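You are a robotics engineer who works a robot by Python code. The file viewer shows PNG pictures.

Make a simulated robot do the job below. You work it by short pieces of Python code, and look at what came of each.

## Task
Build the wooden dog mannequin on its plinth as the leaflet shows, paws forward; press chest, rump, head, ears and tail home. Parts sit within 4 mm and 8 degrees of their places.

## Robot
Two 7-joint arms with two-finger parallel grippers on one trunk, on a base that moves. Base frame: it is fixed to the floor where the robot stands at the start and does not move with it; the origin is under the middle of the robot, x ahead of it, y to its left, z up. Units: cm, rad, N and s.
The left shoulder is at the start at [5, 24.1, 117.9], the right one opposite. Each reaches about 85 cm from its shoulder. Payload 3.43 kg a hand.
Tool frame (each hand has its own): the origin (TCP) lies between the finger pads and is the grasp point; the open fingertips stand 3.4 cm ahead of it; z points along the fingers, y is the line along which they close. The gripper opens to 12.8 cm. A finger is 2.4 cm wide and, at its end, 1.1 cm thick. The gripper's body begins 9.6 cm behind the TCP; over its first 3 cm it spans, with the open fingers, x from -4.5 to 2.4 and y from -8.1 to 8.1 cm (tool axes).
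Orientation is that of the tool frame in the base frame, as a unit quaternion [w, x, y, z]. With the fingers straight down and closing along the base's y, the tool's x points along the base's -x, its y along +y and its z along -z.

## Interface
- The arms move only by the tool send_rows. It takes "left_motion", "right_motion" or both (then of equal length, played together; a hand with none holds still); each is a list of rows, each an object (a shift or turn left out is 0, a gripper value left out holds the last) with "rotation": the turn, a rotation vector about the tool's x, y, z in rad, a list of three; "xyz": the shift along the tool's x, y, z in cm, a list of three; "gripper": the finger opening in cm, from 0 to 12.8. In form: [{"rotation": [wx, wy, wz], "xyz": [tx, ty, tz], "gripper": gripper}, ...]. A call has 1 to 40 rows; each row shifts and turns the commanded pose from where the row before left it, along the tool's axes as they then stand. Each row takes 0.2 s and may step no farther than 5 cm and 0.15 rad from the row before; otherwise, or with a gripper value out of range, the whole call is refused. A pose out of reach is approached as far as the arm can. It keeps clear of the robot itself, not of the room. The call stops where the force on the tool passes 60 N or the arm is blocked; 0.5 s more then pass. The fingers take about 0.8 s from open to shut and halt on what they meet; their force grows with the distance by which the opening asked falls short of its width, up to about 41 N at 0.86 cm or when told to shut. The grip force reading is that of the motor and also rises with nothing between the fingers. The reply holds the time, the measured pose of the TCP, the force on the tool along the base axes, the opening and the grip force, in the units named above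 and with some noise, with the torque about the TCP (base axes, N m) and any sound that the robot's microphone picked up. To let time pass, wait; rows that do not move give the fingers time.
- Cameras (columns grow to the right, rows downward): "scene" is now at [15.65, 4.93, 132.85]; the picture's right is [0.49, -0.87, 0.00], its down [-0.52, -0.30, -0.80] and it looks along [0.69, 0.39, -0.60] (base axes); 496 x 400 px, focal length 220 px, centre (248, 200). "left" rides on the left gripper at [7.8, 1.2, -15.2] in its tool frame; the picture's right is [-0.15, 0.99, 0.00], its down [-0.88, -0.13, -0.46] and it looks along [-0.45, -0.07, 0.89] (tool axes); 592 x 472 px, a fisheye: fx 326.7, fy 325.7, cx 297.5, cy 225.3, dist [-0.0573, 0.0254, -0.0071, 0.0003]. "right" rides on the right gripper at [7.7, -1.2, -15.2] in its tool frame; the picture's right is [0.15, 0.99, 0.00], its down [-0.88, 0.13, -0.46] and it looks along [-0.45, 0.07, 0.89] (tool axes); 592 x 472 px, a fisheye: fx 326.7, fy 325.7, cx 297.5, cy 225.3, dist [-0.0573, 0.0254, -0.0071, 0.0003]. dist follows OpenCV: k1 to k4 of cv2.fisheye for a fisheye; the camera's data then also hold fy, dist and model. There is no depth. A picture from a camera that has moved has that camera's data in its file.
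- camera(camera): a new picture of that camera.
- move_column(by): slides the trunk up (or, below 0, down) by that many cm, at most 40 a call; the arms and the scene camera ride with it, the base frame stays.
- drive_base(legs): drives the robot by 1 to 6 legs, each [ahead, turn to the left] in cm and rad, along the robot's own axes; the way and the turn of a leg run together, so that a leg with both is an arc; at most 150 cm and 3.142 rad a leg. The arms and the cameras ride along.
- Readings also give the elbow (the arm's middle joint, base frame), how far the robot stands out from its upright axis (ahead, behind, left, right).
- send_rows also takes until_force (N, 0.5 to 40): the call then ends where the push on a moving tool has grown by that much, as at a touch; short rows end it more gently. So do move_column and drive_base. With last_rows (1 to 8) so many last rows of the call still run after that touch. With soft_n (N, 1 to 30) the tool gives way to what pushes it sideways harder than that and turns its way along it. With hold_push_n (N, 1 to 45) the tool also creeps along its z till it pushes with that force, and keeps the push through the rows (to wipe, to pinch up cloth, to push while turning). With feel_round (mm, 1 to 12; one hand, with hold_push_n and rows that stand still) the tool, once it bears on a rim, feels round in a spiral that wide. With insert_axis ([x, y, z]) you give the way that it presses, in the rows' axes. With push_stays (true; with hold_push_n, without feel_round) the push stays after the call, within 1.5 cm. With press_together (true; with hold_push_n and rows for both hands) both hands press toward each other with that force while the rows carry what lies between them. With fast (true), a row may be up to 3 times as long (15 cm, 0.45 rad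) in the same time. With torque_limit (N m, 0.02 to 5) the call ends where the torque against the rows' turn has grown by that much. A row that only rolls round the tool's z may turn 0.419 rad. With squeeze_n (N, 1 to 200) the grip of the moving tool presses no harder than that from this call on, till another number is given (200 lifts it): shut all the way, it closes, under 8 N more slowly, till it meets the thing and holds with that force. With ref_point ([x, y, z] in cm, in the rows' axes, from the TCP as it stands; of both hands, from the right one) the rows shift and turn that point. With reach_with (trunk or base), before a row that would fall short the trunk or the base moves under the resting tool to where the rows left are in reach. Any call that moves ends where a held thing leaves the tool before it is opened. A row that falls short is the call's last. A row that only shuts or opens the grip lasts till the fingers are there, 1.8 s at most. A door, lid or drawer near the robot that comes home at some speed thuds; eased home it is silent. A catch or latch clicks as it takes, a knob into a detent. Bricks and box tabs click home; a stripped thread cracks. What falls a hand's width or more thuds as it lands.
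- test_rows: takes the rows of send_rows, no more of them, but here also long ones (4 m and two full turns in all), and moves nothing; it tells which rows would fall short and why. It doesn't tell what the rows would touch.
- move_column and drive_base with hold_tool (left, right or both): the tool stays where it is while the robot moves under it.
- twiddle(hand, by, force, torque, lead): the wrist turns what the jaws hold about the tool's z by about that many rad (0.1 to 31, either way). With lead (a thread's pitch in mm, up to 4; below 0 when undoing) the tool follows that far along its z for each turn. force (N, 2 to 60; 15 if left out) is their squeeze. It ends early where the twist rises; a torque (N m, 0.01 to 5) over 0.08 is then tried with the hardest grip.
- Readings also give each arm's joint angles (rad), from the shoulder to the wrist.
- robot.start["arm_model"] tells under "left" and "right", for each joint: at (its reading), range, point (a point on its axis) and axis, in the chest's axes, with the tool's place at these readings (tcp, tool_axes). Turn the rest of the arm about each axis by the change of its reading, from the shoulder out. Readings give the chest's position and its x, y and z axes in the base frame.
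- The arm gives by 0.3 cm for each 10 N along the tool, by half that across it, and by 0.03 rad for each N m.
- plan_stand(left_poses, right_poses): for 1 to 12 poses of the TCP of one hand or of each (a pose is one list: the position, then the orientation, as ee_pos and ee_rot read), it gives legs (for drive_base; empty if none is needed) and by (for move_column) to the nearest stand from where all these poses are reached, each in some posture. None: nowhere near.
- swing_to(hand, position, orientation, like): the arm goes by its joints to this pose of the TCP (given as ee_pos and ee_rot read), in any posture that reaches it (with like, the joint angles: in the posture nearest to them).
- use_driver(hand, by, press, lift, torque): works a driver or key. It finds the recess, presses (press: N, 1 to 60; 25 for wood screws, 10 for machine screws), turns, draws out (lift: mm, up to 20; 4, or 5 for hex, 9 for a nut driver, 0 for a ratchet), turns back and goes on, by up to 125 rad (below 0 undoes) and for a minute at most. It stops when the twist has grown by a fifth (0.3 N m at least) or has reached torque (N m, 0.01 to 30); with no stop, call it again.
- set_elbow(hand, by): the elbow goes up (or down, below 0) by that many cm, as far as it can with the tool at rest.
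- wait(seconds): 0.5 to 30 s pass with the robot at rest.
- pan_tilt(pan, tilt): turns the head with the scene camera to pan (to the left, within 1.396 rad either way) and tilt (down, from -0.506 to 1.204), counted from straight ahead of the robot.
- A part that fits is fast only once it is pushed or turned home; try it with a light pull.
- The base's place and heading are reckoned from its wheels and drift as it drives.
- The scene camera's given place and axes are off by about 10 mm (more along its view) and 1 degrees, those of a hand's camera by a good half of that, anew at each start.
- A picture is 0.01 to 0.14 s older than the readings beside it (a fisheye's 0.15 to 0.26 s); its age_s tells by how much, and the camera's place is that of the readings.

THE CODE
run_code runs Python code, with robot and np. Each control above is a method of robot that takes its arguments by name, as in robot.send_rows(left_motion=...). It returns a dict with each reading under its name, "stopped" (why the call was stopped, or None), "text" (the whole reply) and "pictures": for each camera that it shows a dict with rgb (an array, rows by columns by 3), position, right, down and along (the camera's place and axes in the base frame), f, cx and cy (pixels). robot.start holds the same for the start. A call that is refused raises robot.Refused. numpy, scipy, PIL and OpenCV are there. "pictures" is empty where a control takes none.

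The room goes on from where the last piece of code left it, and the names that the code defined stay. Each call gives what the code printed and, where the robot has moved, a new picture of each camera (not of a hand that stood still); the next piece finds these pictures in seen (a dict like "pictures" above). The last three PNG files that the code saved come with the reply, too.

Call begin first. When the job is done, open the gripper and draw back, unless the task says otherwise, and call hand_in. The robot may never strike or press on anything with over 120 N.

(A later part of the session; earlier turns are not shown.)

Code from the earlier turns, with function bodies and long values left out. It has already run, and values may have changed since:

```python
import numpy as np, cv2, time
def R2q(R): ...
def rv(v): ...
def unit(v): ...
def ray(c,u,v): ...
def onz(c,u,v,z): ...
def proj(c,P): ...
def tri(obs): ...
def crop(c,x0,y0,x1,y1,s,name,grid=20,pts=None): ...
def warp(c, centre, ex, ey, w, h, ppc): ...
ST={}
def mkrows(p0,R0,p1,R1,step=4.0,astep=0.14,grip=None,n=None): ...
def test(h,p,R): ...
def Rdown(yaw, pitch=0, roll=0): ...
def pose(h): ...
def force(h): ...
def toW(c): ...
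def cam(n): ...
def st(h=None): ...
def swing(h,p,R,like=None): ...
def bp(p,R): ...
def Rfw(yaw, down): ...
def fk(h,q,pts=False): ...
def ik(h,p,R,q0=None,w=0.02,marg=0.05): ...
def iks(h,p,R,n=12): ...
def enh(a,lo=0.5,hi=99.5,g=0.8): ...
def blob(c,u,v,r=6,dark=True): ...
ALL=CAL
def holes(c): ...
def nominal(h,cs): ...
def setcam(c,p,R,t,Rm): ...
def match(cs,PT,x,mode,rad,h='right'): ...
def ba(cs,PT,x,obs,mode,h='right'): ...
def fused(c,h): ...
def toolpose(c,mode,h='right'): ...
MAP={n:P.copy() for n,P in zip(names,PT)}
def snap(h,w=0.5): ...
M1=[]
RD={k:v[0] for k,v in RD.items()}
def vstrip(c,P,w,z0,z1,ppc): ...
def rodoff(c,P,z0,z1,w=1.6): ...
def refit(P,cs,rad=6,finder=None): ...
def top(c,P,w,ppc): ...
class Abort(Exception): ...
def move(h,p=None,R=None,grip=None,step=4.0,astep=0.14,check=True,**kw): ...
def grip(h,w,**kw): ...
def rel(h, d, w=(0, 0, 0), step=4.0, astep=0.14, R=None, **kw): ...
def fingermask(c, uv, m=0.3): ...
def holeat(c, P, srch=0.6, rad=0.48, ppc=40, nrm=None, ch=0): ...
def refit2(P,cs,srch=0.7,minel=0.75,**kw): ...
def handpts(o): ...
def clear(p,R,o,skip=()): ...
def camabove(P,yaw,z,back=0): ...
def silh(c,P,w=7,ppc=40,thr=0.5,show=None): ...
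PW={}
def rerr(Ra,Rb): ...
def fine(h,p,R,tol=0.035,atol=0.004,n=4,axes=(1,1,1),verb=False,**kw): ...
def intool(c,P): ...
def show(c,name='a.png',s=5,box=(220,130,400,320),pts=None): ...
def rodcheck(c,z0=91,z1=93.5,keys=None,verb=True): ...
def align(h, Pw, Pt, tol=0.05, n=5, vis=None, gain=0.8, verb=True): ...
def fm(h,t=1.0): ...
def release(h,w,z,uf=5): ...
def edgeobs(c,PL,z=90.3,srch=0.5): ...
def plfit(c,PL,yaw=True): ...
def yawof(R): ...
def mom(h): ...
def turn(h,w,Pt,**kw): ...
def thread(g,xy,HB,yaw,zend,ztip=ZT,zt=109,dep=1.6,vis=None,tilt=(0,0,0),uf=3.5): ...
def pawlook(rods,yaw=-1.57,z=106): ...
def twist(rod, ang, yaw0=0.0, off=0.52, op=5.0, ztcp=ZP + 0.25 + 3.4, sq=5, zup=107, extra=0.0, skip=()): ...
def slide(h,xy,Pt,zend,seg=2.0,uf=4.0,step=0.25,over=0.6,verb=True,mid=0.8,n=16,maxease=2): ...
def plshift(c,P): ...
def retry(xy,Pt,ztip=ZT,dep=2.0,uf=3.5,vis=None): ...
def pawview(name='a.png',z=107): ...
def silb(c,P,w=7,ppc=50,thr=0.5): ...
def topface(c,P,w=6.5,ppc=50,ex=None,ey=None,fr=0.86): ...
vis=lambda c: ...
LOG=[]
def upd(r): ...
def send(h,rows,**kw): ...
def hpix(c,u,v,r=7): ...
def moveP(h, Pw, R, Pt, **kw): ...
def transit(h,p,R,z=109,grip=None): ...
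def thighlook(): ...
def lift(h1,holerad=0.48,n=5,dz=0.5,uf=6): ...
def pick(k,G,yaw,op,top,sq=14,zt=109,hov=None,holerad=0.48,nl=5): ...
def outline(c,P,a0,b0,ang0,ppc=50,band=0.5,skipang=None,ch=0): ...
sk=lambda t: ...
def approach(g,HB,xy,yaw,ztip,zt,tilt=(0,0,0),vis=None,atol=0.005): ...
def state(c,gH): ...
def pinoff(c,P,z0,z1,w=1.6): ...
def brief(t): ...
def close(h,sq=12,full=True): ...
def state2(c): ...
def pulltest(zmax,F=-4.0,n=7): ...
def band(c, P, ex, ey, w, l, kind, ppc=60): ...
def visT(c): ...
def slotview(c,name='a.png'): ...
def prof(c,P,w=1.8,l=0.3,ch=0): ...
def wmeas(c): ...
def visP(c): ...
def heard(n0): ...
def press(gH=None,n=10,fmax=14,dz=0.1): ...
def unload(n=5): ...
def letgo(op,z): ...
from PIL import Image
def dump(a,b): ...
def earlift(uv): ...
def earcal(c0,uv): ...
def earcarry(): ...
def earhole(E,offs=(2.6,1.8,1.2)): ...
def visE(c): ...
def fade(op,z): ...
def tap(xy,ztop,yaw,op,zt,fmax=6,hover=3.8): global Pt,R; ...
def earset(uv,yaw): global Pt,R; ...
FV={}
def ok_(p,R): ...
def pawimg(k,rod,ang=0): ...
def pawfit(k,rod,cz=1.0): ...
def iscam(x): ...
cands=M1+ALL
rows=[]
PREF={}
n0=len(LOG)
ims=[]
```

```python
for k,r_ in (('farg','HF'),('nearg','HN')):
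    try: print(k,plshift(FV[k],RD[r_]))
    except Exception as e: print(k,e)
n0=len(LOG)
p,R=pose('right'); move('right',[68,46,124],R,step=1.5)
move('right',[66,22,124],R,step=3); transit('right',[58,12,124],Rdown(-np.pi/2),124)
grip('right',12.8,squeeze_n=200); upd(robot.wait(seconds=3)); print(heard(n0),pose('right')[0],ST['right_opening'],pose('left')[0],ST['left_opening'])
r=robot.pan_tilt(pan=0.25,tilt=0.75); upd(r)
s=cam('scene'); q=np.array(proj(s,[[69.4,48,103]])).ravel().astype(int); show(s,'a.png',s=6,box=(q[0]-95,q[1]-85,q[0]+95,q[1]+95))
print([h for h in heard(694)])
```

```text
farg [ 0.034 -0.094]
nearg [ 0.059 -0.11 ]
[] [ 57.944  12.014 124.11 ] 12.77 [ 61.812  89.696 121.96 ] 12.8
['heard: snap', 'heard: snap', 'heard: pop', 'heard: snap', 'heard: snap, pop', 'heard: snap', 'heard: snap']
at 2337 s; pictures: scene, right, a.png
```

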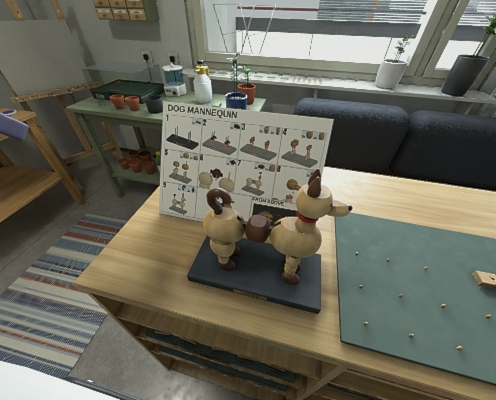

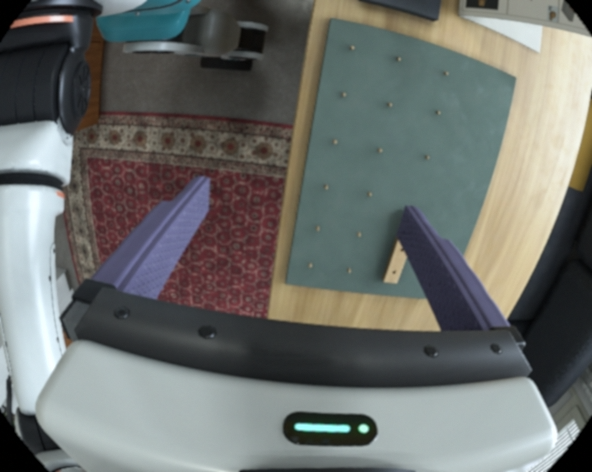

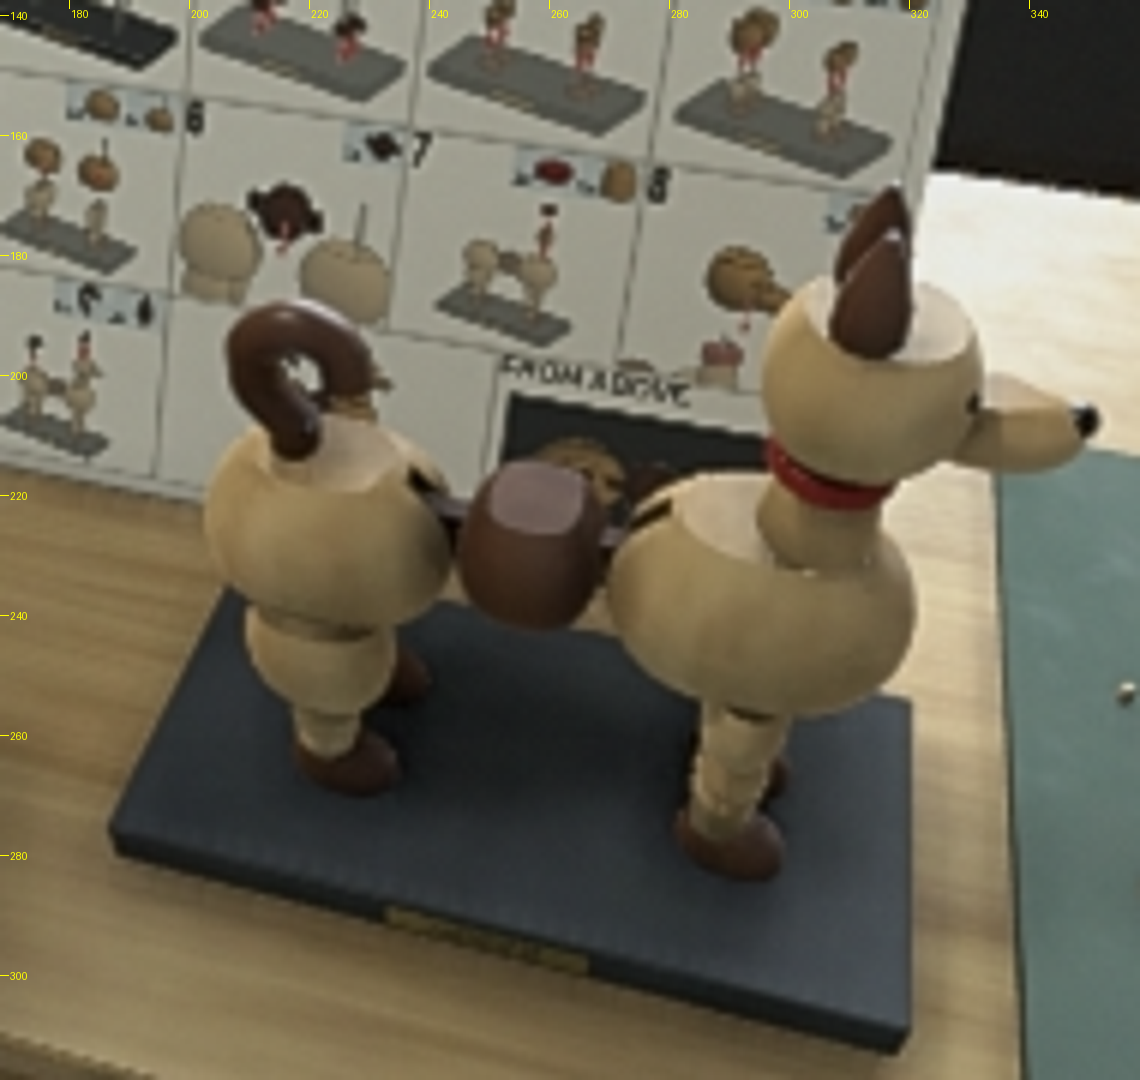

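Request:
hand_in()

```text
Handed in.
```

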